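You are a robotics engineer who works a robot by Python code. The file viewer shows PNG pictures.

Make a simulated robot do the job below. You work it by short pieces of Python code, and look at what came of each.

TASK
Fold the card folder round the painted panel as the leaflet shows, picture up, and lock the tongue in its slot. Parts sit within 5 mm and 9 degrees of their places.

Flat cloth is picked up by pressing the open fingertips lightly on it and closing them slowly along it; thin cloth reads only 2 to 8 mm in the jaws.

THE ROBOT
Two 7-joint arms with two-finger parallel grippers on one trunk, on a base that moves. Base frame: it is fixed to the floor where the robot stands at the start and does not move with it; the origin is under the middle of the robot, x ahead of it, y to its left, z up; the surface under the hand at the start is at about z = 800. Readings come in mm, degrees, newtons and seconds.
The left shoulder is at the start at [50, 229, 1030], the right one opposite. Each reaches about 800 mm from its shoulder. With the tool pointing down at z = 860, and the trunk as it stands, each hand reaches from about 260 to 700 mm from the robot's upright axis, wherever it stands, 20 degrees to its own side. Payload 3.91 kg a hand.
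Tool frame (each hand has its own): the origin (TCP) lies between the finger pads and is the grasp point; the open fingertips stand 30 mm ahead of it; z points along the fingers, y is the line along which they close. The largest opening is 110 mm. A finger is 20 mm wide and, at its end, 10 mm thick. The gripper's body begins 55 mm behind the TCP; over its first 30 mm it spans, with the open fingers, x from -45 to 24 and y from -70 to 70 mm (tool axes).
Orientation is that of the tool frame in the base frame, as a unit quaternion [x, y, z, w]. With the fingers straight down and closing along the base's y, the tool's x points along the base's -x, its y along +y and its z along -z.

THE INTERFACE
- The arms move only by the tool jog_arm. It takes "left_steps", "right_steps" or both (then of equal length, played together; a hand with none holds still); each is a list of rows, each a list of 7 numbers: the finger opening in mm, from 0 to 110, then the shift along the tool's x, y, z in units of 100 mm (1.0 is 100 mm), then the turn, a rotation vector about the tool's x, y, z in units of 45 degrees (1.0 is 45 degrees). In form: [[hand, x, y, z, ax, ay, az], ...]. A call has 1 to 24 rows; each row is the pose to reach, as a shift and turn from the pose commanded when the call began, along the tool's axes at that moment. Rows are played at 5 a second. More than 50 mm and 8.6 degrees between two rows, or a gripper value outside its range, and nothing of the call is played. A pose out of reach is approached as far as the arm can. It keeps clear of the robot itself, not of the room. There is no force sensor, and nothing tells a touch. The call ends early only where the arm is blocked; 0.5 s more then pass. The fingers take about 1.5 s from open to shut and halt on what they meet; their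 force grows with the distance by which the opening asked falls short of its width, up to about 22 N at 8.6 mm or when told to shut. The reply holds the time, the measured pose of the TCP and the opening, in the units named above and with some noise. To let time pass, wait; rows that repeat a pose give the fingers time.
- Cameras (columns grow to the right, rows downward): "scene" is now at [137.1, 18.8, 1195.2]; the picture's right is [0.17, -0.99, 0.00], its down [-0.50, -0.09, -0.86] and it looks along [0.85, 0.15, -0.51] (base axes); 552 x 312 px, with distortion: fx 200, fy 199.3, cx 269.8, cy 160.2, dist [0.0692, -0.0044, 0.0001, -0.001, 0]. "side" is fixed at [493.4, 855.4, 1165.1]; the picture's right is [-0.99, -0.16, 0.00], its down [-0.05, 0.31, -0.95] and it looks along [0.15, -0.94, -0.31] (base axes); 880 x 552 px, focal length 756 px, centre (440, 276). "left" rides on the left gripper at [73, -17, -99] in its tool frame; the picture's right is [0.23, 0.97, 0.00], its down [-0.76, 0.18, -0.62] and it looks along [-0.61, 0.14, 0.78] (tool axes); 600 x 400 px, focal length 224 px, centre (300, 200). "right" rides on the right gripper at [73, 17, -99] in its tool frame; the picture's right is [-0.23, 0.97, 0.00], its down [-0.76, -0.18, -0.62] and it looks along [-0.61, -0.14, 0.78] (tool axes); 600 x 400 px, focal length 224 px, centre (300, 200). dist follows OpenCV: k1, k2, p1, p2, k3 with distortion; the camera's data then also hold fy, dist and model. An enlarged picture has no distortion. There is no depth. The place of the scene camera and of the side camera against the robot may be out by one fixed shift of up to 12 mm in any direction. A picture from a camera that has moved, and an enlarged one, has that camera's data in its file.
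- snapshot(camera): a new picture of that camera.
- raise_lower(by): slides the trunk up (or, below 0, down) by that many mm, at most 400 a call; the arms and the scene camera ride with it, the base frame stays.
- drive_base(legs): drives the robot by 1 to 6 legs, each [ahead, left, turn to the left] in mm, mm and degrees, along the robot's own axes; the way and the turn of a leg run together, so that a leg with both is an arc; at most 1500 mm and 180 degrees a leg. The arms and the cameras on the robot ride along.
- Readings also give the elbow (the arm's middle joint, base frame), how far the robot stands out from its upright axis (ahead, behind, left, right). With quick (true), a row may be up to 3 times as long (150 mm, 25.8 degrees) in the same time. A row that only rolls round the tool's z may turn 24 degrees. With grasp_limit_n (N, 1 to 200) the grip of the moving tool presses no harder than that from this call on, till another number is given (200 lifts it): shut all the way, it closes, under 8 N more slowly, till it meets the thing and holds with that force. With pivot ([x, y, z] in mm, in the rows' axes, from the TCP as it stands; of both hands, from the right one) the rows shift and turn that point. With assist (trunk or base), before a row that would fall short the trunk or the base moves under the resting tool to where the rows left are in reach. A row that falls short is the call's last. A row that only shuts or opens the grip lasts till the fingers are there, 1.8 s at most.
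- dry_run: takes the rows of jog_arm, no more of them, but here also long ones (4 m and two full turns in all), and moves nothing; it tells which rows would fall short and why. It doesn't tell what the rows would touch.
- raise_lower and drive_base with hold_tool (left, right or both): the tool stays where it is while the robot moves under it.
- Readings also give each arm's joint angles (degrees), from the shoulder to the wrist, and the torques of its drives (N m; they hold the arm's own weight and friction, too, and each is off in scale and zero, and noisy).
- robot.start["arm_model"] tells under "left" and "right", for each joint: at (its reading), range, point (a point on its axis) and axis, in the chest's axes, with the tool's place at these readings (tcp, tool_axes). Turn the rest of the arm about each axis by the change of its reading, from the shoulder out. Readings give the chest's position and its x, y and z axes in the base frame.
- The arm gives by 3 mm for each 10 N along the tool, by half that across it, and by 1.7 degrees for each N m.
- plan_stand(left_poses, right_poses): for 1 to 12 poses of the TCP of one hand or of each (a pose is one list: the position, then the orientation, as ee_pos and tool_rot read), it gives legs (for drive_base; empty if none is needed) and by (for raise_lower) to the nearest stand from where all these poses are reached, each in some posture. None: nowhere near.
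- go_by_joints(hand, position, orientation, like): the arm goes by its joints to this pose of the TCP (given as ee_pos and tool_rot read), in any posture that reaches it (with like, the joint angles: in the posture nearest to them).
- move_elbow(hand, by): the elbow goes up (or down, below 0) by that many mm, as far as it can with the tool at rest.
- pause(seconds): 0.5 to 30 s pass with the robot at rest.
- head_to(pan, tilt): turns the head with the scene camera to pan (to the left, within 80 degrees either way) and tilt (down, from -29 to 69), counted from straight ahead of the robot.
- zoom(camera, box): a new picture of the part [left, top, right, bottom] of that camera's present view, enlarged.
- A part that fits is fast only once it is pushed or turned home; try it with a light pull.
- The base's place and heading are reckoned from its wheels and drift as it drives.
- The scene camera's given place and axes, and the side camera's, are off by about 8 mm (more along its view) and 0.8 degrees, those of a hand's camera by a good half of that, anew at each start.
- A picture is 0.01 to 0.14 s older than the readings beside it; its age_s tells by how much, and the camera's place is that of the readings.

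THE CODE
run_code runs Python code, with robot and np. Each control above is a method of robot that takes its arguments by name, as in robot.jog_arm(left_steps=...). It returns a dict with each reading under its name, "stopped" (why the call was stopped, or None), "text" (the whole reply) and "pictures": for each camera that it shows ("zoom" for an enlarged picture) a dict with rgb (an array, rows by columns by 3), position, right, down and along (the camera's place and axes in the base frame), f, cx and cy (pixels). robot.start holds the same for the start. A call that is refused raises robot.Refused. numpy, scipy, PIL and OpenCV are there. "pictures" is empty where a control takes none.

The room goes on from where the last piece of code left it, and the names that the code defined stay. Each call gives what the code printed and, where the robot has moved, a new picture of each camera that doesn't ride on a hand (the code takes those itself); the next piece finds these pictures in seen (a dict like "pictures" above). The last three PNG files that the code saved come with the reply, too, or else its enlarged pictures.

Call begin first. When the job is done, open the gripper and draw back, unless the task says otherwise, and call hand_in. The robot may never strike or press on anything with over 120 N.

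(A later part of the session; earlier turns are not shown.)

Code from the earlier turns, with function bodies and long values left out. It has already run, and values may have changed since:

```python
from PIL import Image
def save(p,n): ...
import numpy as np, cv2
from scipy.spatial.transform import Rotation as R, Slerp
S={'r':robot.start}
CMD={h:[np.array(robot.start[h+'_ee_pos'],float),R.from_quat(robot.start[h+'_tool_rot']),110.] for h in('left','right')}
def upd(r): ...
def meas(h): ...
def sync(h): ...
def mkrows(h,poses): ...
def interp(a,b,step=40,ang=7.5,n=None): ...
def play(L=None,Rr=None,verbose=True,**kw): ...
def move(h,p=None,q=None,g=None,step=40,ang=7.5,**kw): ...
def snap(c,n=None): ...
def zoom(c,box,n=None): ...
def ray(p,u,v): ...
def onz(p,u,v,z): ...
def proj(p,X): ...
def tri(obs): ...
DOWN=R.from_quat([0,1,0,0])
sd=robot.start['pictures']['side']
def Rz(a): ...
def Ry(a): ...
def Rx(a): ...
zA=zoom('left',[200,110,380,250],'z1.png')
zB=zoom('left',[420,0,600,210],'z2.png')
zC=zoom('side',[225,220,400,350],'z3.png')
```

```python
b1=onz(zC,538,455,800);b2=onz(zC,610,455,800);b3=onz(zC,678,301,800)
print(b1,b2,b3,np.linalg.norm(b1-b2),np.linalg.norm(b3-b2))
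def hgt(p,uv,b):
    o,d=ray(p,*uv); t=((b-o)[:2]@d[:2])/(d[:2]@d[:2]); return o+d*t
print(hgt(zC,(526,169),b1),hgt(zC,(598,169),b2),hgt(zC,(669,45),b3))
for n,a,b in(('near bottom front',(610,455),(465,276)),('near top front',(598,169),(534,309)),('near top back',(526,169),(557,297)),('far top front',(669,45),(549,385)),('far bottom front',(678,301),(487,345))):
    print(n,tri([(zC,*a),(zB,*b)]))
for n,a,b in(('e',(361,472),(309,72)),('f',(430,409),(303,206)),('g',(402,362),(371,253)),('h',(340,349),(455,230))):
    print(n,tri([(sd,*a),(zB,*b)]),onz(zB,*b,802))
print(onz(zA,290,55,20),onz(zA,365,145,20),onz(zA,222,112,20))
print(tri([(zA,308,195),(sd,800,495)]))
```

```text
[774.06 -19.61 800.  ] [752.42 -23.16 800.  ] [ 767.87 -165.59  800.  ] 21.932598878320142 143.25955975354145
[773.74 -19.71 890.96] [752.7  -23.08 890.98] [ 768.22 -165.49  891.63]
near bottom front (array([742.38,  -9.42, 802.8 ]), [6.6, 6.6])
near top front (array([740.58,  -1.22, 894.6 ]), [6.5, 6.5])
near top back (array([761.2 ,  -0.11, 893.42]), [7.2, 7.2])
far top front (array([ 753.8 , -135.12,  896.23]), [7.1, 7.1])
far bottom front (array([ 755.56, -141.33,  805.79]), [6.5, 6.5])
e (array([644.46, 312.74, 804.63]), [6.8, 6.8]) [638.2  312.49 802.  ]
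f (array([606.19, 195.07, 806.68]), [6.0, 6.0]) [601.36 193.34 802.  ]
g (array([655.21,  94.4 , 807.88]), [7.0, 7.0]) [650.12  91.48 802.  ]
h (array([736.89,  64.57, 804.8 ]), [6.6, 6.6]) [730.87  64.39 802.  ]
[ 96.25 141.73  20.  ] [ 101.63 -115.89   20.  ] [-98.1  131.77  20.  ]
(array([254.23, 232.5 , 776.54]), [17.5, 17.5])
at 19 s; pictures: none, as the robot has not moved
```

```python
from scipy.optimize import least_squares
AM=robot.start['arm_model']
def fk(h,j):
    m=AM[h]; Rm=np.eye(3); t=np.zeros(3); pts=[]
    for i in range(7):
        p=np.array(m['point'][i]); a=np.array(m['axis'][i]); a=a/np.linalg.norm(a)
        pts.append(Rm@p+t)
        Ri=cv2.Rodrigues(a*np.radians(j[i]-m['at'][i]))[0]
        t=t+Rm@(p-Ri@p); Rm=Rm@Ri
    return Rm@np.array(m['tcp'])+t, Rm@np.array(m['tool_axes']).T, np.array(pts)
def chest(r=None):
    r=r or S['r']; return np.array(r['chest position'],float),np.array(r['chest axes'],float).T
def stand(x,y,hd,z): return np.array([x,y,z],float),Rz(hd).as_matrix()
def fkw(h,j,ch=None):
    c,C=ch or chest(); p,M,pts=fk(h,j); return C@p+c,C@M,pts@C.T+c
for h in('left','right'):
    p,M,pts=fkw(h,S['r'][h+'_joint angles']); print(p,meas(h)[0],pts[3],S['r'][h+'_elbow'],np.degrees((R.from_matrix(M).inv()*meas(h)[1]).magnitude()))
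def ik(h,p,q,ch=None,j0=None,w=0.02,elbow=None):
    rg=np.array(AM[h]['range']); j0=np.clip(np.array(S['r'][h+'_joint angles'] if j0 is None else j0,float),rg[:,0]+3,rg[:,1]-3)
    Q=q.as_matrix()
    def f(j):
        P,M,pts=fkw(h,j,ch)
        e=[P-p,cv2.Rodrigues(M@Q.T)[0].ravel()*300,(j-j0)*w]
        if elbow is not None: e.append((pts[3]-elbow)*0.03)
        return np.concatenate(e)
    s=least_squares(f,j0,bounds=(rg[:,0]+2,rg[:,1]-2),max_nfev=60)
    return s.x,np.linalg.norm(s.fun[:6]),fkw(h,s.x,ch)[2]
p1=S[(10,40)]; p2=seen['scene']; p3=S[(50,50)]; p0=robot.start['pictures']['scene']
print('leg foot',onz(p2,234,272,0),onz(zB,38,88,0),onz(p3,(1243-828)/1.5,362/1.5,0))
print('corner',tri([(p2,190,207),(p0,102,247),(zB,-3,157)]))
print('handle',tri([(p1,196/1.5,154/1.5),(p0,102,84),(p2,184,71)]))
print('back corner',tri([(p1,314/1.5,212/1.5),(p0,202,137),(p2,251,117)]))
```

```text
[ 401.63  423.32 1183.23] [ 401.9  421.9 1183.2] [ 122.36  525.79 1329.33] [120.4, 526.8, 1330.2] 0.17042793993090463
[ 380.87 -259.9  1441.13] [ 380.  -259.2 1440.2] [ 164.69 -415.13 1490.8 ] [165.6, -415.7, 1491.3] 0.11622504795083766
leg foot [415.11 397.52   0.  ] [412.51 396.74   0.  ] [418.39 391.19   0.  ]
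corner (array([366.62, 428.77, 801.31]), [2.7, 2.4, 0.7])
handle (array([ 811.83,  723.03, 1050.58]), [8.5, 16.9, 8.8])
back corner (array([949.63, 486.48, 800.7 ]), [5.0, 1.2, 5.8])
at 19 s; pictures: none, as the robot has not moved
```

```python
move('left',None,Rz(110)*DOWN,ang=20,verbose=False)
move('left',None,DOWN,ang=20,verbose=False)
CAL={'left':[],'right':[]}
def calshot(h):
    r=upd(robot.pause(seconds=0.5))
    P=[];Q=[];pics=[]
    for b in([150,0,450,200],None):
        rr=robot.zoom(camera=h,box=b) if b else robot.snapshot(camera=h)
        pics.append(rr['pictures']['zoom' if b else h])
    CAL[h].append(dict(pics=pics,tcp=meas(h)))
    return rr
def look(h,tgt,dist,q):
    # put the point tgt on the ray through the upper middle of the picture
    s=1 if h=='right' else -1
    cam=np.array([73,17*s,-99.]); d=np.array([-0.33,-0.08*s,0.94]); d/=np.linalg.norm(d)
    return np.array(tgt)-q.apply(cam+d*dist)
LC=np.array([525,-70,935.])
plan=[(Rz(a)*Ry(b)*Rz(c)*DOWN,d) for a,b,c,d in((0,-15,0,400),(-30,-20,0,360),(-30,-35,60,380),(0,-40,-50,380),(-20,-30,100,400),(15,-40,30,340),(-40,-40,-20,420))]
for q,d in plan:
    p=look('left',LC+[0,60,0],d,q); j,e,pts=ik('left',p,q); print(p,round(e,1),j, 'clear',(p-[450,0,800])@[-0.864,0,0.503])
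```

```text
[ 396.19  -25.02 1187.47] 0.0 [ 120.39   11.16 -101.58  104.67  -77.27   78.2   -89.35] clear 241.3871393141684
[ 410.8    42.29 1144.45] 0.0 [ 111.28   30.36 -102.03  118.49  -91.59   69.71 -120.61] clear 207.12577927217046
[ 360.2    24.93 1138.28] 0.0 [  96.64   31.7   -90.21  136.25 -117.9    79.65  -41.82] clear 247.7400979328182
[ 325.2    21.57 1104.66] 0.0 [ 104.5    10.83 -103.95  137.38 -120.49   96.35 -102.04] clear 261.0730319106029
[ 396.13  -22.23 1187.59] 0.0 [ 109.82   18.7   -91.9   118.12 -101.1    80.05    2.24] clear 241.49931570185385
[ 373.91  -79.97 1085.55] 0.0 [  93.48   -7.7   -99.33  105.71 -120.84  104.6   -23.16] clear 209.37067733585192
[ 344.09  150.74 1118.44] 30.6 [ 124.32   64.6  -127.76  142.   -111.43   43.61 -155.03] clear 251.6818162282643
at 23 s; pictures: scene, side
```

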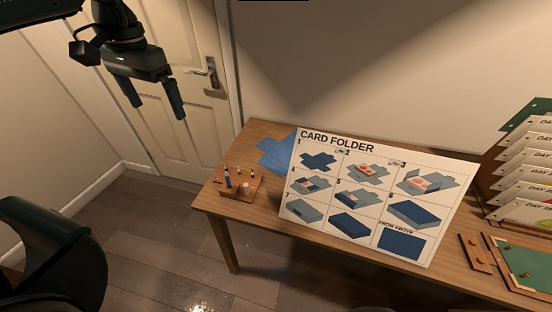

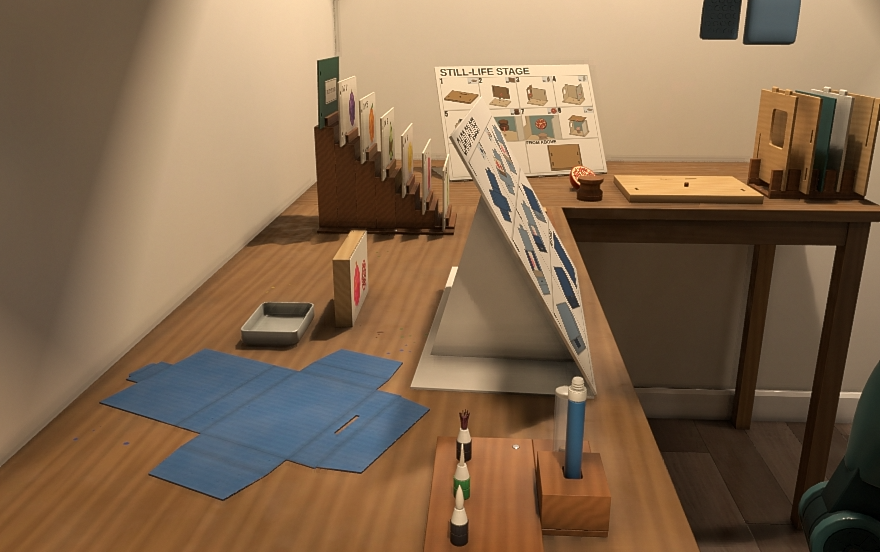

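```python
planL=[(Rz(a)*Ry(b)*Rz(c)*DOWN,d) for a,b,c,d in((0,-15,0,390),(-30,-20,0,300),(-30,-35,60,360),(0,-40,-50,310),(-10,-30,20,280),(-20,-30,100,370),(-10,-25,150,320),(15,-40,60,300))]
for q,d in planL:
    p=look('left',LC+[0,60,0],d,q)
    t=robot.dry_run(left_steps=mkrows('left',[(p,q,110)]))['text']
    if 'every row' not in t: print('skip',t); continue
    move('left',p,q); rr=calshot('left')
print(rr.keys())
ims=[c['pics'][0]['rgb'] for c in CAL['left']]
while len(ims)%3: ims.append(ims[0]*0)
Image.fromarray(np.vstack([np.hstack(ims[i:i+3]) for i in range(0,len(ims),3)])).save('z1.png')
```

```text
left at [ 402.3  -21.1 1183.9] err [0.48 3.12 4.66] 0.3 deg w 110.0
left at [ 445.4   31.5 1100.3] err [-0.64  4.01  2.1 ] 0.3 deg w 110.0
left at [ 374.7   27.9 1125.4] err [0.53 3.5  1.43] 0.4 deg w 110.0
left at [ 383.9    8.4 1069.7] err [1.72 0.93 3.17] 0.3 deg w 110.0
left at [ 429.9   -2.3 1073.2] err [1.87 2.52 4.09] 0.2 deg w 110.0
left at [ 409.6  -13.5 1163. ] err [0.34 3.57 1.89] 0.2 deg w 110.0
left at [ 468.8   -4.9 1134.1] err [0.31 4.14 2.28] 0.2 deg w 110.0
left at [ 414.7  -64.1 1073.8] err [1.82 2.93 2.96] 0.4 deg w 110.0
dict_keys(['stopped', 'text', 'taken', 'pictures'])
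at 45 s; pictures: scene, side, z1.png
```

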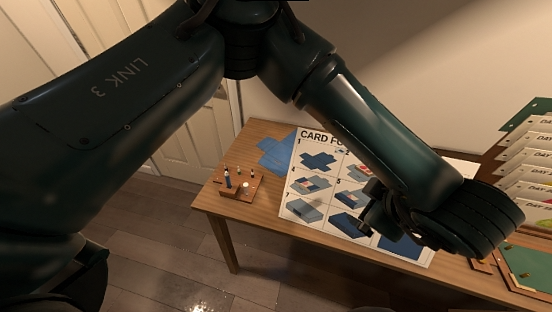

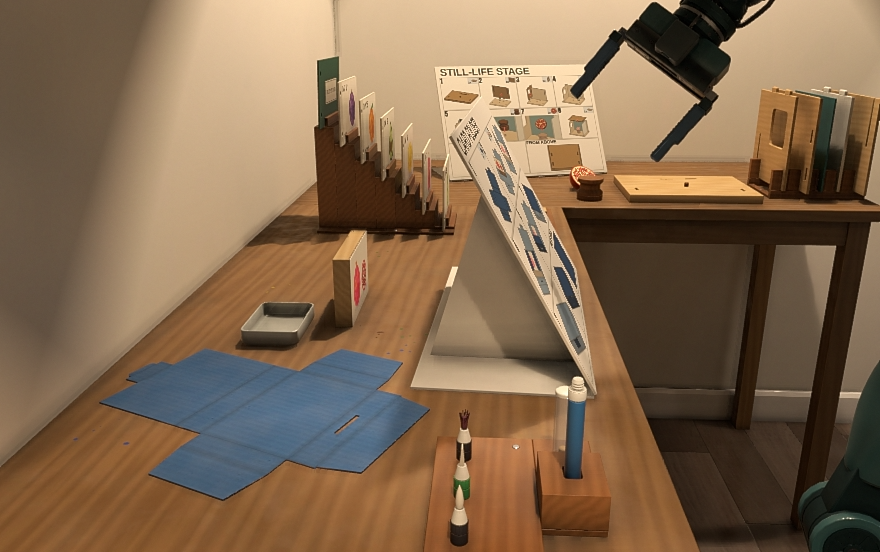

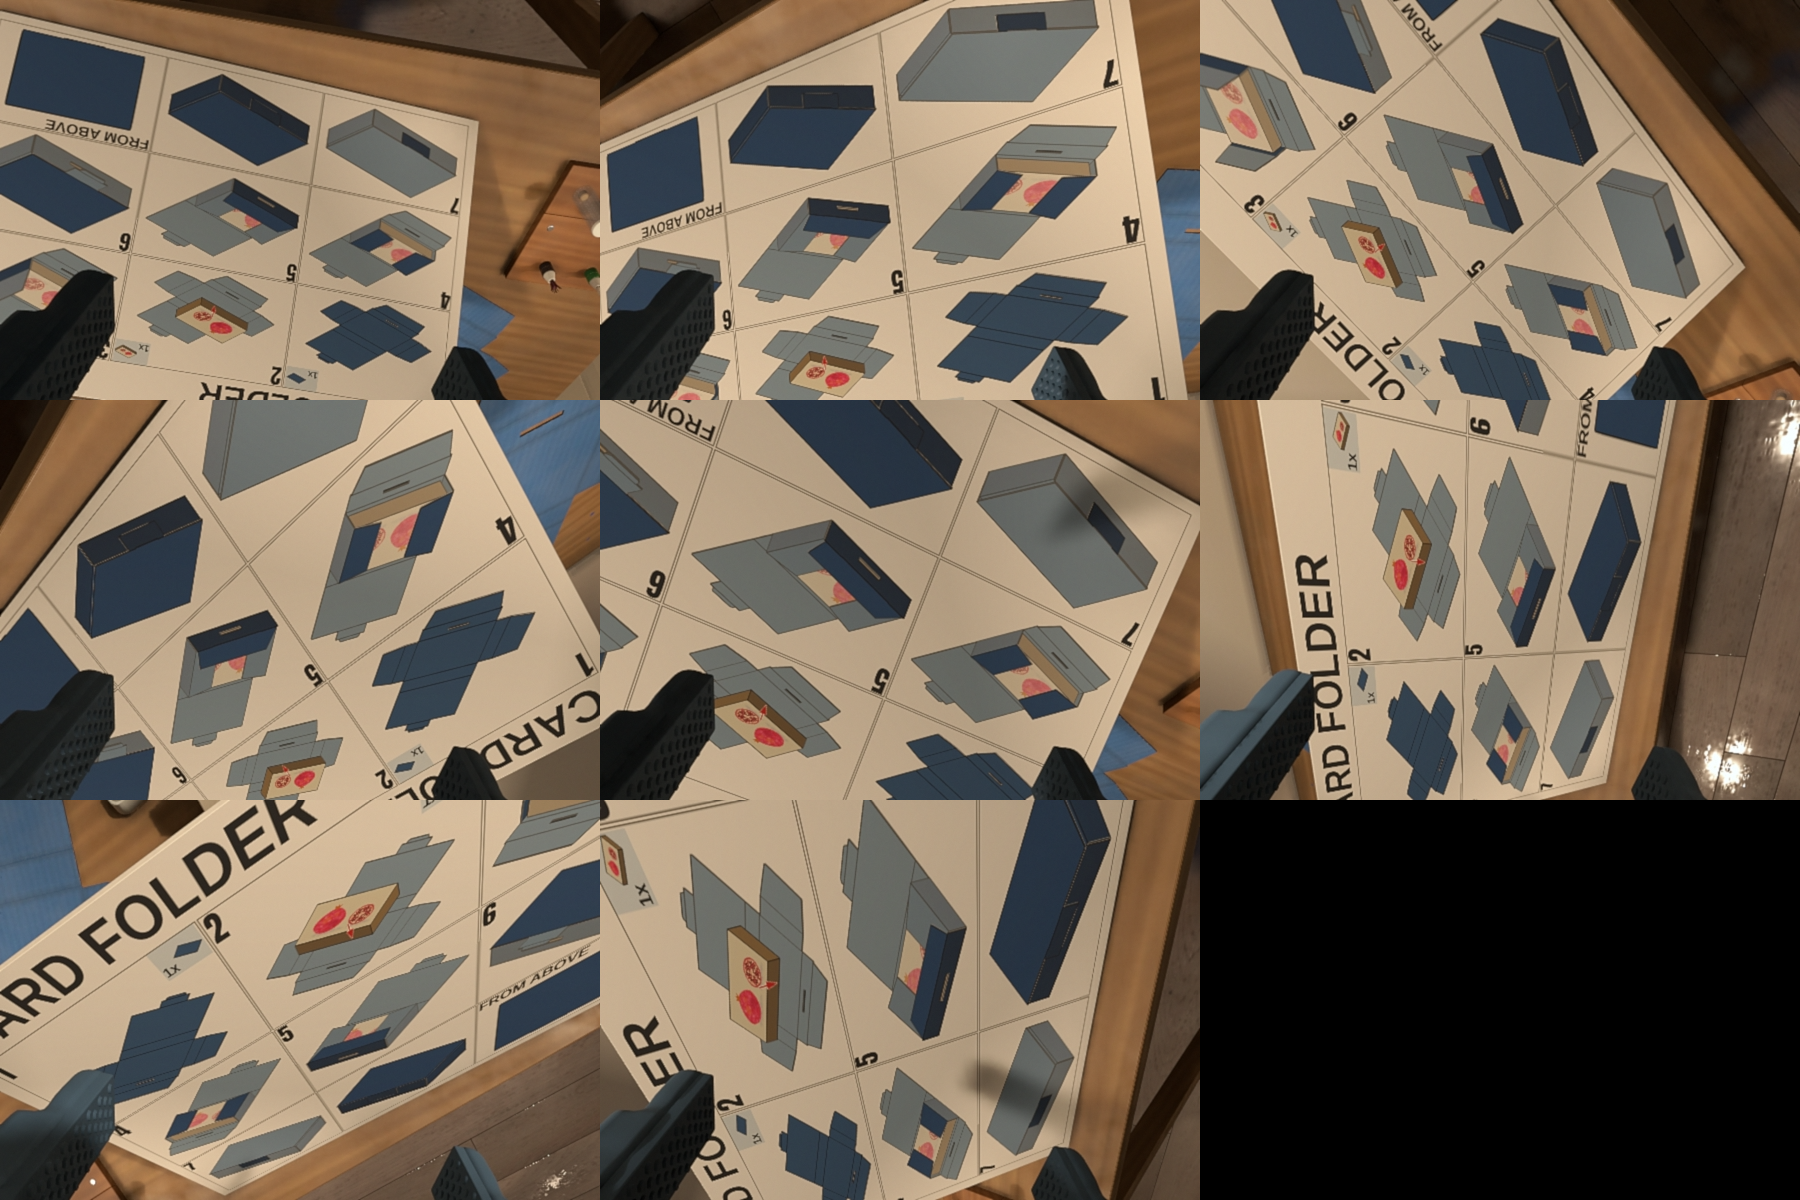

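```python
def resync(h,n=4):
    P=[];Q=[]
    for i in range(n):
        upd(robot.pause(seconds=0.5)); p,q=meas(h); P.append(p);Q.append(q.as_quat())
    print(h,'sd',np.std(P,0),'shift',np.mean(P,0)-CMD[h][0],(R.from_quat(Q).mean()*CMD[h][1].inv()).as_rotvec(degrees=True))
    CMD[h][0]=np.mean(P,0); CMD[h][1]=R.from_quat(Q).mean()
move('left',[380,300,1180],Ry(-15)*DOWN)
resync('left')
move('right',[390,-200,1200],Ry(-15)*DOWN)
resync('right')
planR=[(Rz(-a)*Ry(b)*Rz(-c)*DOWN,d) for a,b,c,d in((0,-15,0,390),(-30,-20,0,300),(-30,-35,60,360),(0,-40,-50,310),(-10,-30,20,280),(-20,-30,100,370),(-10,-25,150,320),(15,-40,60,300))]
for q,d in planR:
    p=look('right',LC+[0,-10,0],d,q)
    t=robot.dry_run(right_steps=mkrows('right',[(p,q,110)]))['text']
    if 'every row' not in t: print('skip',t); continue
    move('right',p,q); rr=calshot('right')
move('right',[380,-230,1200],Ry(-15)*DOWN)
ims=[c['pics'][0]['rgb'] for c in CAL['right']]
while len(ims)%3: ims.append(ims[0]*0)
Image.fromarray(np.vstack([np.hstack(ims[i:i+3]) for i in range(0,len(ims),3)])[::2,::2]).save('z1.png')
```

```text
left at [ 381.7  303.4 1182.1] err [1.7 3.4 2.1] 0.3 deg w 110.0
left sd [0.05 0.   0.04] shift [1.45 3.6  1.72] [-0.2  -0.06 -0.26]
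right at [ 389.6 -201.6 1202.6] err [-0.4 -1.6  2.6] 0.1 deg w 110.1
right sd [0.04 0.   0.  ] shift [-0.38 -1.6   2.7 ] [0.   0.05 0.  ]
right at [ 404.   -65.4 1178.2] err [ 2.18  0.38 -1.04] 0.3 deg w 110.1
right at [ 446.7 -118.8 1095.3] err [ 0.66 -1.31 -2.9 ] 0.3 deg w 110.1
right at [ 374.8 -114.6 1122.5] err [ 0.63 -0.2  -1.47] 0.1 deg w 110.1
right at [ 382.5  -96.4 1064.1] err [ 0.32  1.07 -2.43] 0.4 deg w 110.1
right at [ 426.2  -85.7 1065.9] err [-1.83 -0.52 -3.21] 0.1 deg w 110.1
right at [ 410.6  -72.1 1158.8] err [ 1.34  0.83 -2.31] 0.2 deg w 110.1
right at [ 468.5  -79.4 1130.8] err [ 0.01  1.56 -1.02] 0.3 deg w 110.1
right at [ 413.1  -21.5 1068.4] err [ 0.22  1.47 -2.44] 0.3 deg w 110.1
right at [ 379.8 -229.8 1196.6] err [-0.2  0.2 -3.4] 0.2 deg w 110.1
at 77 s; pictures: scene, side, z1.png
```

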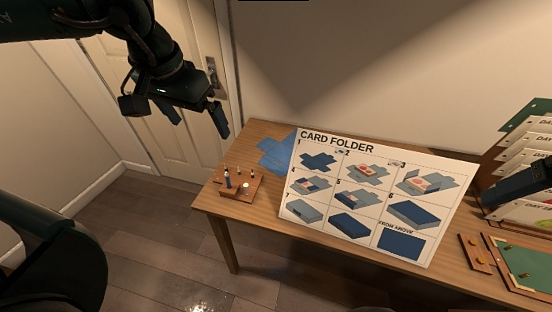

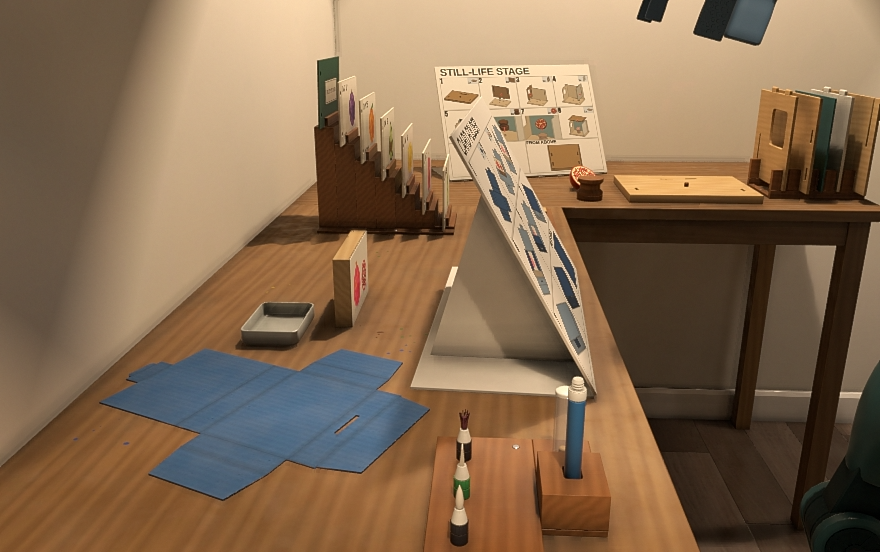

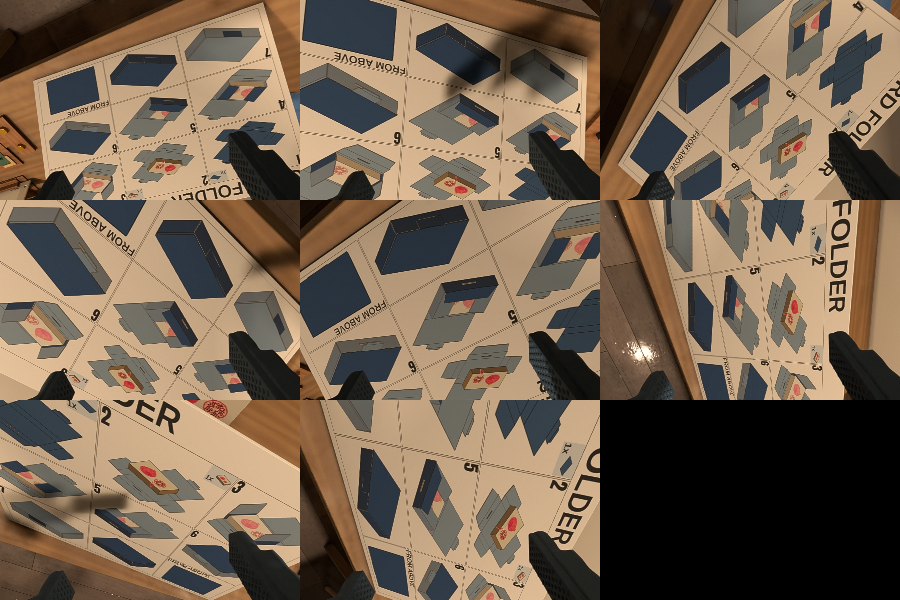

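```python
# leaflet plane
O=np.array([598.,140,1065]); ex=np.array([17.,-422,0]); ex/=np.linalg.norm(ex); ey=np.array([445.3-598,138.5-140,800-1065.]); ey-=ex*(ey@ex); ey/=np.linalg.norm(ey)
def Hpl(p,O,ex,ey):
    K=np.array([[p['f'],0,p['cx']],[0,p.get('fy',p['f']),p['cy']],[0,0,1]]); Rm=np.array([p['right'],p['down'],p['along']],float)
    return K@Rm@np.column_stack([ex,ey,O-np.array(p['position'])])
sc=0.5
def warpL(p):
    H=Hpl(p,O-20*ex-20*ey,ex*sc,ey*sc)
    return cv2.warpPerspective(cv2.cvtColor(p['rgb'],cv2.COLOR_RGB2GRAY),H,(940,700),flags=cv2.INTER_CUBIC|cv2.WARP_INVERSE_MAP),H
upd(robot.head_to(pan=-10,tilt=50))
ph=zoom('scene',[180,70,380,235]); ref,Href=warpL(ph)
sift=cv2.SIFT_create(contrastThreshold=0.02); kr,dr=sift.detectAndCompute(ref,None)
cor=cv2.goodFeaturesToTrack(ref,400,0.02,12)[:,0]; cor=cor[(cor[:,0]>50)&(cor[:,0]<880)&(cor[:,1]>50)&(cor[:,1]<640)]
def match(p):
    w,H=warpL(p); k,d=sift.detectAndCompute(w,None)
    ms=cv2.BFMatcher().knnMatch(dr,d,k=2); ms=[a for a,b in ms if a.distance<0.85*b.distance and np.linalg.norm(np.array(kr[a.queryIdx].pt)-k[a.trainIdx].pt)<70]
    H2,inl=cv2.findHomography(np.float32([kr[a.queryIdx].pt for a in ms]),np.float32([k[a.trainIdx].pt for a in ms]),cv2.RANSAC,2.5)
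    Ht=H@H2; w2=cv2.warpPerspective(cv2.cvtColor(p['rgb'],cv2.COLOR_RGB2GRAY),Ht,(940,700),flags=cv2.INTER_CUBIC|cv2.WARP_INVERSE_MAP)
    out=[]
    for i,(x,y) in enumerate(cor.astype(int)):
        T=ref[y-12:y+13,x-12:x+13]; W=w2[y-16:y+17,x-16:x+17]
        if (W==0).sum()>0: continue
        c=cv2.matchTemplate(W,T,cv2.TM_CCOEFF_NORMED); _,mx,_,(a,b)=cv2.minMaxLoc(c)
        if mx<0.88 or a in(0,8) or b in(0,8): continue
        da=0.5*(c[b,a-1]-c[b,a+1])/(c[b,a-1]-2*c[b,a]+c[b,a+1]); db=0.5*(c[b-1,a]-c[b+1,a])/(c[b-1,a]-2*c[b,a]+c[b+1,a])
        u=Ht@[x+a-4+da,y+b-4+db,1]; out.append((i,u[0]/u[2],u[1]/u[2]))
    return np.array(out)
for h in CAL:
    for c in CAL[h]:
        c['m']=match(c['pics'][0]); print(h,len(c['m']),end='; ')
Image.fromarray(ref).save('z1.png')
```

```text
left 138; left 116; left 146; left 115; left 77; left 147; left 150; left 107; right 148; right 92; right 128; right 84; right 71; right 136; right 123; right 117;
at 79 s; pictures: scene, side, z1.png
```

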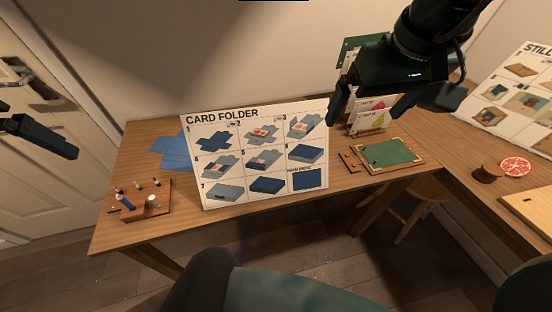

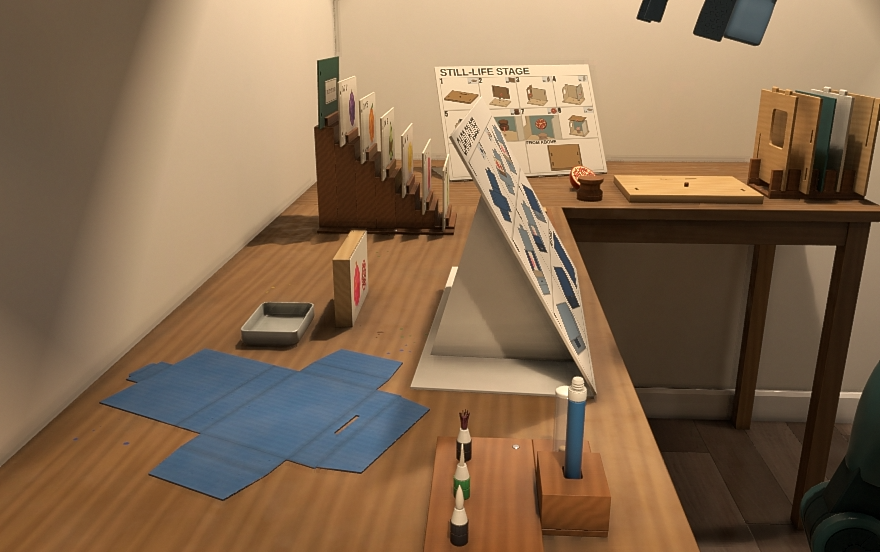

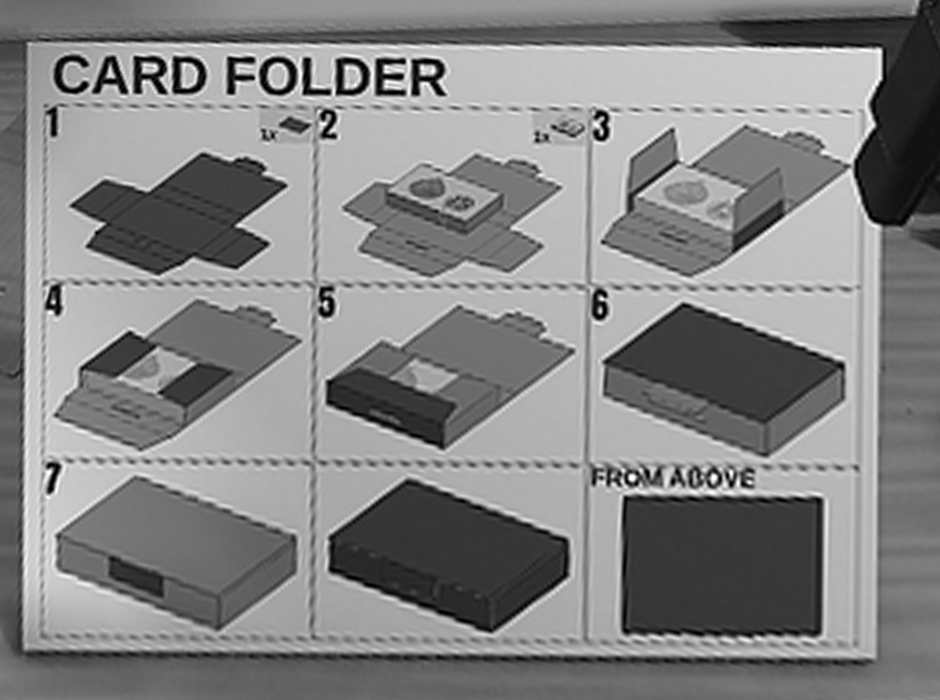

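```python
def camRt(p): 
    M=np.array([p['right'],p['down'],p['along']],float); U,_,Vt=np.linalg.svd(M); return U@Vt,np.array(p['position'],float)
def corr(p,c):
    M,t=camRt(p); t2=t+M.T@c[:3]; M2=cv2.Rodrigues(np.radians(np.array(c[3:6],float)))[0]@M
    q=dict(p); q.update(right=M2[0],down=M2[1],along=M2[2],position=t2)
    if len(c)>6:
        k=1+c[6]/100; q['f']=p['f']*k
        if 'fy' in p: q['fy']=p['fy']*k
    return q
def projN(p,X):
    d=np.array(X,float)-p['position']; z=d@np.array(p['along'])
    return np.stack([p['cx']+p['f']*(d@np.array(p['right']))/z,p['cy']+p.get('fy',p['f'])*(d@np.array(p['down']))/z],-1)
ci=cor.astype(int).astype(float)
def LP(a):
    # homography-free: points = plane pose + projective warp of reference coordinates
    x=(ci[:,0]-470)*sc; y=(ci[:,1]-350)*sc
    w=1+a[9]*x*1e-4+a[10]*y*1e-4
    X=(x*(1+a[6]/100)+a[8]/100*y)/w; Y=y*(1+a[7]/100)/w
    Rm=cv2.Rodrigues(np.radians(a[3:6]))[0]
    return O+215*ex+155*ey+a[:3]+np.outer(X,Rm@ex)+np.outer(Y,Rm@ey)
shots=[(h,c) for h in CAL for c in CAL[h]]
def res(x,usef=True,per=False):
    P=LP(x[:11]); out=[]; reg=[]
    for k,(h,c) in enumerate(shots):
        cc=x[11:18] if h=='left' else x[18:25]
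        if not usef: cc=cc[:6]
        p=corr(c['pics'][0],cc)
        if per: 
            e=x[25+6*k:31+6*k]; p=corr(p,e); reg.append(e/np.array([.5,.5,.5,.1,.1,.1])*1.0)
        out.append((projN(p,P[c['m'][:,0].astype(int)])-c['m'][:,1:]).ravel())
    return np.concatenate(out+reg)
for usef in(False,True):
    s=least_squares(res,np.zeros(25),loss='soft_l1',args=(usef,)); print(np.sqrt(np.mean(s.fun**2)),s.x[:11],'\nL',s.x[11:18],'\nR',s.x[18:25])
s=least_squares(res,np.r_[s.x,np.zeros(96)],loss='soft_l1',args=(True,True)); print(np.sqrt(np.mean(s.fun**2)),s.x[:11],'\nL',s.x[11:18],'\nR',s.x[18:25]); print(s.x[25:].reshape(-1,6))
for h in CAL:
    c=CAL[h][0]; M,t=camRt(c['pics'][0]); p,q=c['tcp']; print(q.inv().apply(t-p), c['pics'][0]['cx'],c['pics'][0]['cy'],c['pics'][0]['f'])
```

```text
1.1298779463309692 [-2.26 -0.37  4.83 -1.31  0.2   1.42 -1.17 -1.33 -0.46  0.17  0.07] 
L [  3.23  -0.62  -3.69   0.12  -0.65   0.9  102.45] 
R [ 0.01  2.62 -7.06 -0.   -0.99  0.68  0.  ]
1.1257789229679038 [-2.25 -0.35  4.77 -1.28  0.2   1.38 -1.18 -1.34 -0.48  0.15  0.08] 
L [ 3.36 -0.19 -4.81  0.03 -0.61  0.86  0.51] 
R [ 0.07  2.4  -6.46  0.03 -0.97  0.64 -0.21]
0.4363171850612337 [-2.91 -0.31  4.99 -0.51  0.04  0.57 -1.14 -1.09 -0.1   0.12 -0.02] 
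L [ 4.55  0.37 -4.62  0.07 -0.04 -0.    0.27] 
R [ 1.85  3.98 -7.31 -0.23 -0.36 -0.2  -0.08]
[[ 0.75  0.14 -0.25 -0.05 -0.06  0.01]
 [ 0.81  0.94  0.75  0.08 -0.04 -0.02]
 [-0.78 -0.13  0.2   0.03  0.12  0.06]
 [ 0.27  0.87 -0.44  0.07 -0.07 -0.05]
 [-0.16 -0.47  1.14 -0.01  0.01  0.01]
 [-0.09 -0.09 -0.16  0.    0.03 -0.02]
 [-0.49 -0.6  -0.38 -0.09  0.02 -0.02]
 [-0.07 -0.06 -0.06 -0.02  0.02  0.04]
 [ 0.29 -0.02  0.54  0.06  0.03  0.02]
 [ 0.46 -0.13 -0.55  0.   -0.   -0.04]
 [ 0.34  0.68 -0.47  0.01 -0.01 -0.02]
 [ 0.16 -0.86 -0.31 -0.05 -0.13 -0.07]
 [-0.02 -0.3  -0.74 -0.12  0.01  0.03]
 [-0.36 -0.04  0.61 -0.01 -0.01  0.06]
 [-0.42 -0.    0.97  0.04  0.02  0.09]
 [-0.6   1.58  0.22  0.03  0.05 -0.07]]
[ 74.41 -17.22 -99.7 ] 300.0 400.0 447.1
[ 74.42  17.1  -99.13] 300.0 400.0 447.1
at 79 s; pictures: none, as the robot has not moved
```

```python
CC={'left':s.x[11:17].copy(),'right':s.x[18:24].copy()}
def hz(h,box=None,n=None):
    p=zoom(h,box) if box is not None else snap(h)
    if h in CC: p=corr(p,CC[h])
    if n: save(p,n)
    return p
def draw(p,lines,col=(0,255,0),img=None,k=1):
    img=(cv2.resize(p['rgb'],None,fx=k,fy=k,interpolation=cv2.INTER_CUBIC) if img is None else img)
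    for L in lines:
        uv=projN(p,np.array(L,float))*k-0.5
        if len(L)==1: cv2.circle(img,tuple((uv[0]*16).astype(int)),48,col,1,cv2.LINE_AA,4)
        else: cv2.polylines(img,[(uv*16).astype(np.int32)],False,col,1,cv2.LINE_AA,4)
    return img
def boxl(lo,hi):
    L=[]
    for a in range(3):
        b,c=[i for i in range(3) if i!=a]
        for sb in(lo,hi):
            for s_ in(lo,hi):
                p=np.zeros((2,3)); p[:,b]=sb[b]; p[:,c]=s_[c]; p[:,a]=[lo[a],hi[a]]; L.append(p)
    return L
def fingl(h):
    p,q=meas(h); w=S['r'][h+'_gripper_width']/2
    return [q.apply(l)+p for sg in(1,-1) for l in boxl([-10,sg*w,0],[10,sg*(w+10),30])]
def gamma(img,g=0.6): return (255*(img/255.)**g).astype(np.uint8)
ims=[]
for g in(40,):
    play([(CMD['left'][0],CMD['left'][1],g)]*2,[(CMD['right'][0],CMD['right'][1],g)]*2)
    upd(robot.pause(seconds=0.5))
    for h in('left','right'):
        p=hz(h,[225,115,375,215]); p['rgb']=gamma(p['rgb'],.5); ims.append(draw(p,fingl(h),k=1.5))
Image.fromarray(np.hstack(ims)).save('z1.png')
```

```text
left at [ 382.2  303.7 1182.6] err [0.75 0.1  0.88] 0.0 deg w 39.7
right at [ 379.9 -229.5 1196.6] err [-0.1  0.5 -3.4] 0.2 deg w 40.2
at 81 s; pictures: scene, side, z1.png
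```

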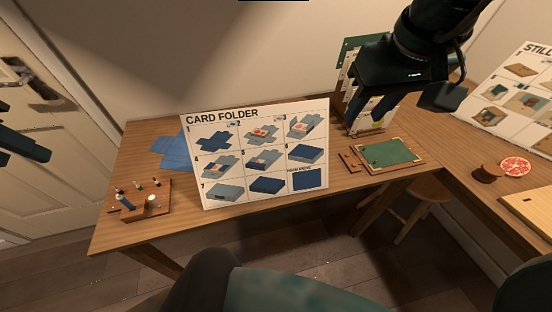

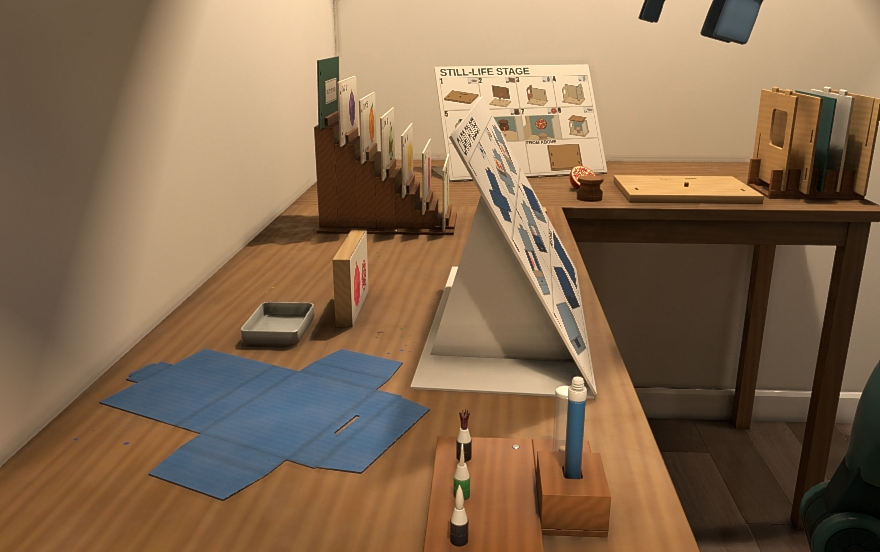

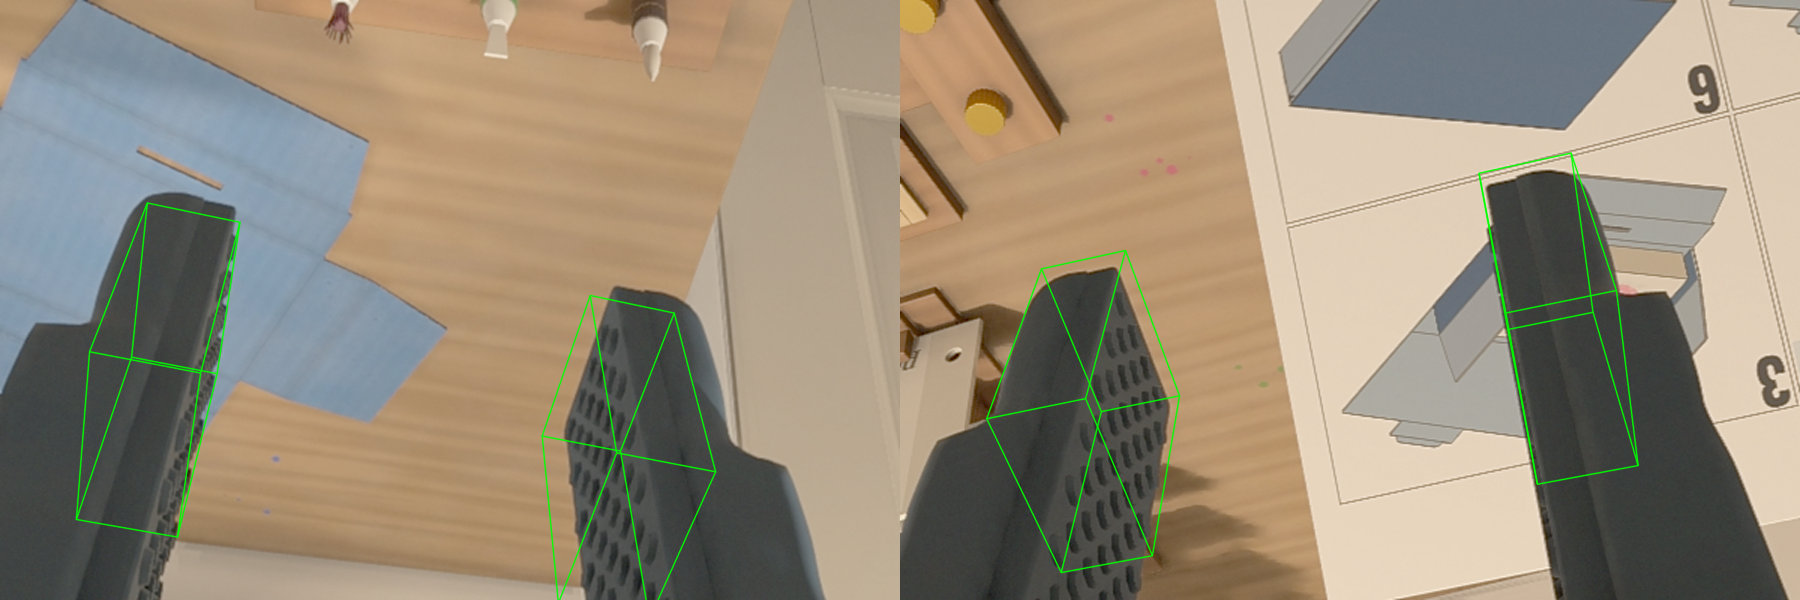

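```python
for h in CAL:
    print(np.array([c['tcp'][1].inv().apply(camRt(c['pics'][0])[1]-c['tcp'][0]) for c in CAL[h]]))
ims=[]
for a in(99,9):
    move('left',[520,450,1040],Rz(a)*DOWN,g=20); upd(robot.pause(seconds=0.5))
    c=proj(sd,meas('left')[0]+[0,0,15]); p=zoom('side',[c[0]-160,c[1]-110,c[0]+160,c[1]+110]); p['rgb']=gamma(p['rgb']); ims.append(draw(p,fingl('left')))
Image.fromarray(np.hstack(ims)).save('z1.png')
```

```text
[[  74.41  -17.22  -99.7 ]
 [  73.47  -17.93  -98.25]
 [  74.24  -16.03 -100.08]
 [  75.2   -17.7   -98.54]
 [  74.97  -16.27 -100.23]
 [  73.26  -16.46 -100.47]
 [  72.39  -16.64  -99.73]
 [  72.87  -17.5   -99.07]]
[[ 74.42  17.1  -99.13]
 [ 72.17  16.85 -98.04]
 [ 73.31  16.16 -97.5 ]
 [ 72.2   15.26 -97.84]
 [ 69.7   18.4  -96.85]
 [ 73.42  18.12 -99.35]
 [ 72.77  19.65 -98.3 ]
 [ 73.54  19.45 -96.49]]
left at [ 519.9  451.6 1042.3] err [-0.1  1.6  2.3] 0.4 deg w 19.8
left at [ 517.5  449.2 1041.5] err [-2.5 -0.8  1.5] 0.3 deg w 19.8
at 88 s; pictures: scene, side, z1.png
```

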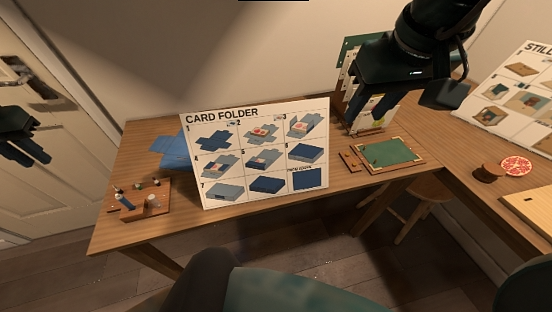

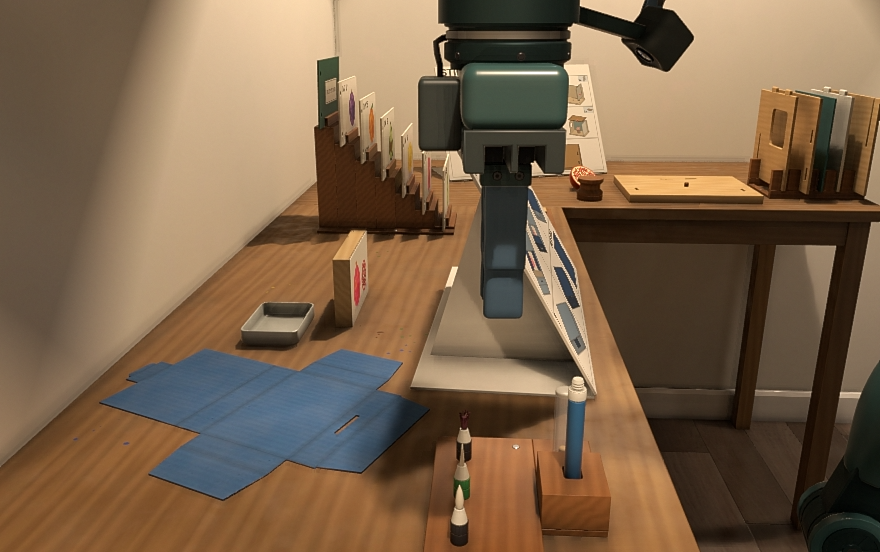

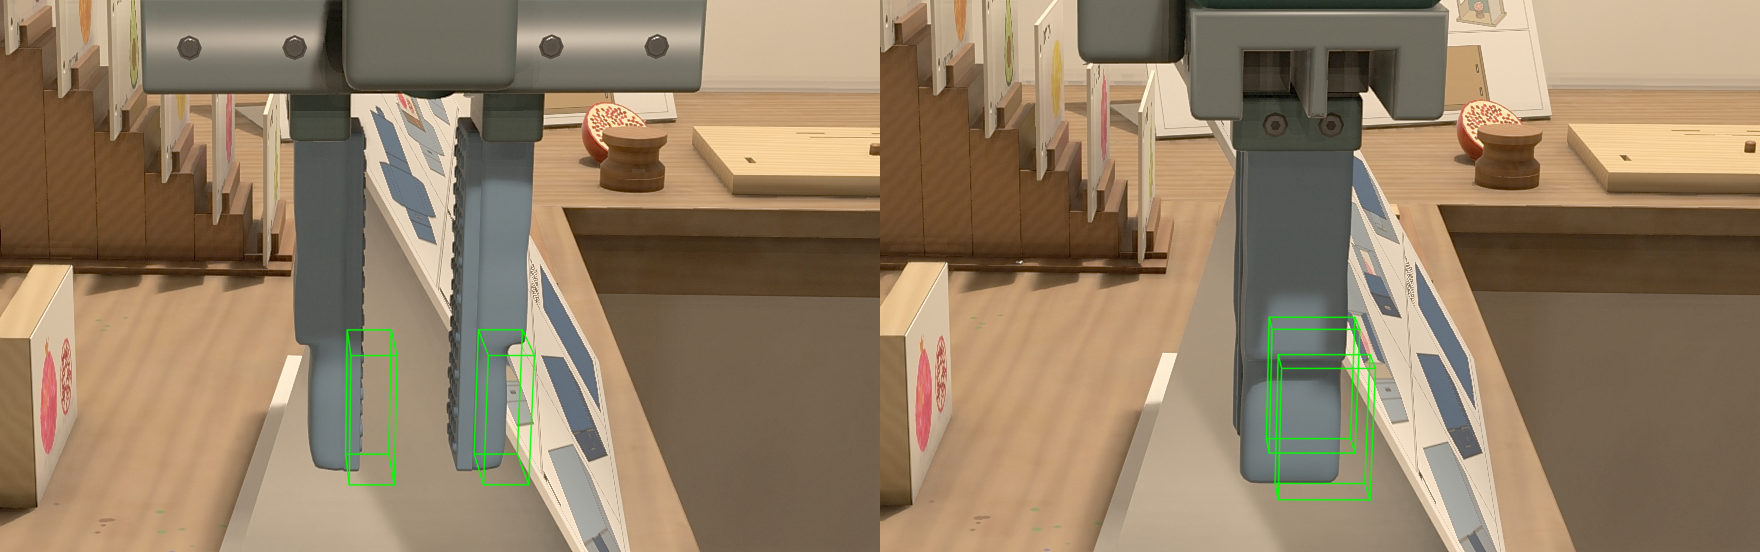

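```python
for h,pl,off in(('left',planL,60),('right',planR,-10)):
    for c,(q,d) in zip(CAL[h],pl):
        p=look(h,LC+[0,off,0],d,q); M,t=camRt(c['pics'][0]); s_=1 if h=='right' else -1
        print(h,'tcp-cmd',c['tcp'][0]-p,' camtcp-cmd',t-q.apply([73,17*s_,-99])-p, 'camrot',(M@q.as_matrix())[2]*100,(q.inv()*c['tcp'][1]).as_rotvec(degrees=True))
V=[]
for p,q in(([640,330,1000],Rz(-25)*Ry(-12)*DOWN),([690,290,1010],Rz(-20)*Ry(-30)*DOWN)):
    print(robot.dry_run(left_steps=mkrows('left',[(np.array(p),q,110)]))['text'], ik('left',np.array(p),q)[1:])
```

```text
left tcp-cmd [0.48 2.72 4.16]  camtcp-cmd [-0.98  2.32  4.53] camrot [-60.74  14.33  78.14] [-0.11  0.05  0.01]
left tcp-cmd [-0.64  3.91  2.3 ]  camtcp-cmd [-1.01  3.7   1.54] camrot [-60.72  13.72  78.26] [0.27 0.02 0.09]
left tcp-cmd [0.83 3.3  1.53]  camtcp-cmd [-0.98  4.2   1.82] camrot [-60.55  14.04  78.34] [0.02 0.25 0.17]
left tcp-cmd [1.22 1.03 3.27]  camtcp-cmd [0.27 2.64 1.96] camrot [-60.7   13.92  78.24] [0.15 0.02 0.21]
left tcp-cmd [1.57 2.62 3.89]  camtcp-cmd [-0.92  2.9   3.64] camrot [-60.94  14.41  77.97] [-0.09 -0.13  0.05]
left tcp-cmd [0.64 3.57 1.99]  camtcp-cmd [-0.91  3.44  2.74] camrot [-60.84  13.95  78.13] [ 0.09 -0.11  0.19]
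left tcp-cmd [0.21 4.04 2.38]  camtcp-cmd [-0.72  4.21  2.75] camrot [-60.68  14.13  78.22] [-0.09  0.02  0.12]
left tcp-cmd [1.82 3.13 3.06]  camtcp-cmd [2.04 3.1  3.32] camrot [-60.84  14.37  78.05] [-0.06  0.01  0.22]
right tcp-cmd [ 2.18  0.08 -0.94]  camtcp-cmd [ 1.02  0.18 -0.87] camrot [-60.46 -14.07  78.4 ] [0.   0.18 0.  ]
right tcp-cmd [ 0.56 -1.21 -2.6 ]  camtcp-cmd [ 1.39 -0.7  -3.46] camrot [-60.65 -14.22  78.23] [ 0.14 -0.11 -0.04]
right tcp-cmd [ 0.53 -0.1  -1.67]  camtcp-cmd [ 0.72 -0.   -3.48] camrot [-60.76 -14.02  78.18] [ 0.05 -0.07 -0.  ]
right tcp-cmd [ 0.52  1.07 -2.63]  camtcp-cmd [ 2.67  0.56 -2.34] camrot [-60.62 -14.18  78.25] [ 0.12  0.03 -0.17]
right tcp-cmd [-1.93 -0.32 -3.21]  camtcp-cmd [ 2.08  0.9  -3.56] camrot [-60.89 -14.47  77.99] [ 0.2  -0.14 -0.08]
right tcp-cmd [ 1.34  0.83 -2.21]  camtcp-cmd [ 2.29  1.76 -1.46] camrot [-60.89 -14.34  78.02] [ 0.14 -0.2  -0.04]
right tcp-cmd [-0.19  1.46 -0.92]  camtcp-cmd [ 1.78 -0.51 -1.15] camrot [-60.66 -14.18  78.23] [ 0.   -0.15 -0.  ]
right tcp-cmd [ 0.62  0.97 -2.34]  camtcp-cmd [ 3.74  2.   -3.58] camrot [-60.98 -13.91  78.03] [-0.32 -0.24  0.09]
left hand would fall short: row 1 (row 1: joint 7 at its end (1 is at the shoulder); short by 91.0 mm and 19.0 degrees; another posture of the arm reaches the last pose; with assist the robot looks for a place from which the rows are in reach) (np.float64(55.016946621854906), array([[  50.4 ,  164.5 , 1267.9 ],
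       [  50.4 ,  228.9 , 1267.9 ],
       [ 120.1 ,  290.41, 1269.56],
       [ 295.41,  419.94, 1267.11],
       [ 387.24,  396.58, 1241.93],
       [ 562.28,  309.96, 1183.07],
       [ 577.15,  309.83, 1130.11]]))
left hand would fall short: row 1 (row 1: joint 7 at its end (1 is at the shoulder); short by 66.0 mm and 11.0 degrees; another posture of the arm reaches the last pose; with assist the robot looks for a place from which the rows are in reach) (np.float64(25.40205457540607), array([[  50.4 ,  164.5 , 1267.9 ],
       [  50.4 ,  228.9 , 1267.9 ],
       [ 124.32,  285.25, 1265.67],
       [ 308.27,  401.66, 1254.36],
       [ 401.34,  382.83, 1229.93],
       [ 580.97,  304.78, 1172.93],
       [ 608.81,  298.04, 1125.98]]))
at 88 s; pictures: scene, side
```

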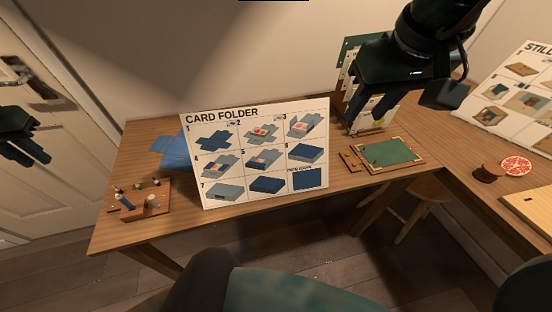

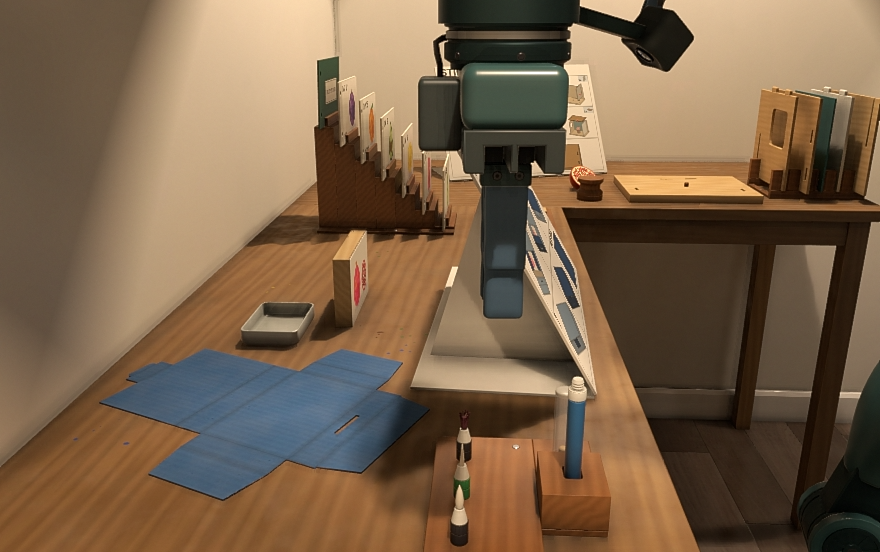

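```python
move('left',[400,330,1230],Ry(-15)*DOWN,g=110)
move('right',[370,-230,1340],Ry(-25)*DOWN,g=110)
r=upd(robot.drive_base(legs=[[130,150,0],[0,0,-15]])); print(r['text'])
upd(robot.head_to(pan=20,tilt=45))
```

```text
left at [ 398.5  326.8 1231.8] err [-1.5 -3.2  1.8] 0.4 deg w 110.0
right at [ 367.9 -229.  1338.5] err [-2.1  1.  -1.5] 0.5 deg w 110.3
clock: 93.9
left_ee_pos: [599.7, 364.5, 1232.3]
left_tool_rot: [0.126, 0.983, -0.015, 0.131]
left_gripper_width: 110.0
left_joint angles: [130.2, 73.6, -106.2, 118.5, -80.3, 93.9, -135.8]
left_joint torques: [7.83, -5.25, 5.57, -1.9, -0.18, -0.27, -0.08]
left_elbow: [394.7, 615.7, 1333.0]
right_ee_pos: [431.5, -166.1, 1338.5]
right_tool_rot: [0.124, 0.968, -0.031, 0.215]
right_gripper_width: 110.3
right_joint angles: [151.1, 56.9, -108.7, 120.1, -67.6, 91.4, -120.0]
right_joint torques: [6.3, -4.48, 3.84, -4.02, -0.36, -0.08, 0.0]
right_elbow: [148.9, -350.7, 1428.1]
trunk travel left (down, up): [-489.0, 14.0]
robot x, y, heading: [131.7, 150.6, -15.1]
stands out: [426.0, 295.0, 587.0, 544.0]
chest position: [130.8, 148.8, 1269.8]
chest axes: [[0.9673, -0.2535, 0.0001], [0.2535, 0.9673, -0.0004], [0.0, 0.0004, 1.0]]
head pan, tilt: [-9.9, 49.9]
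at 95 s; pictures: scene, side
```

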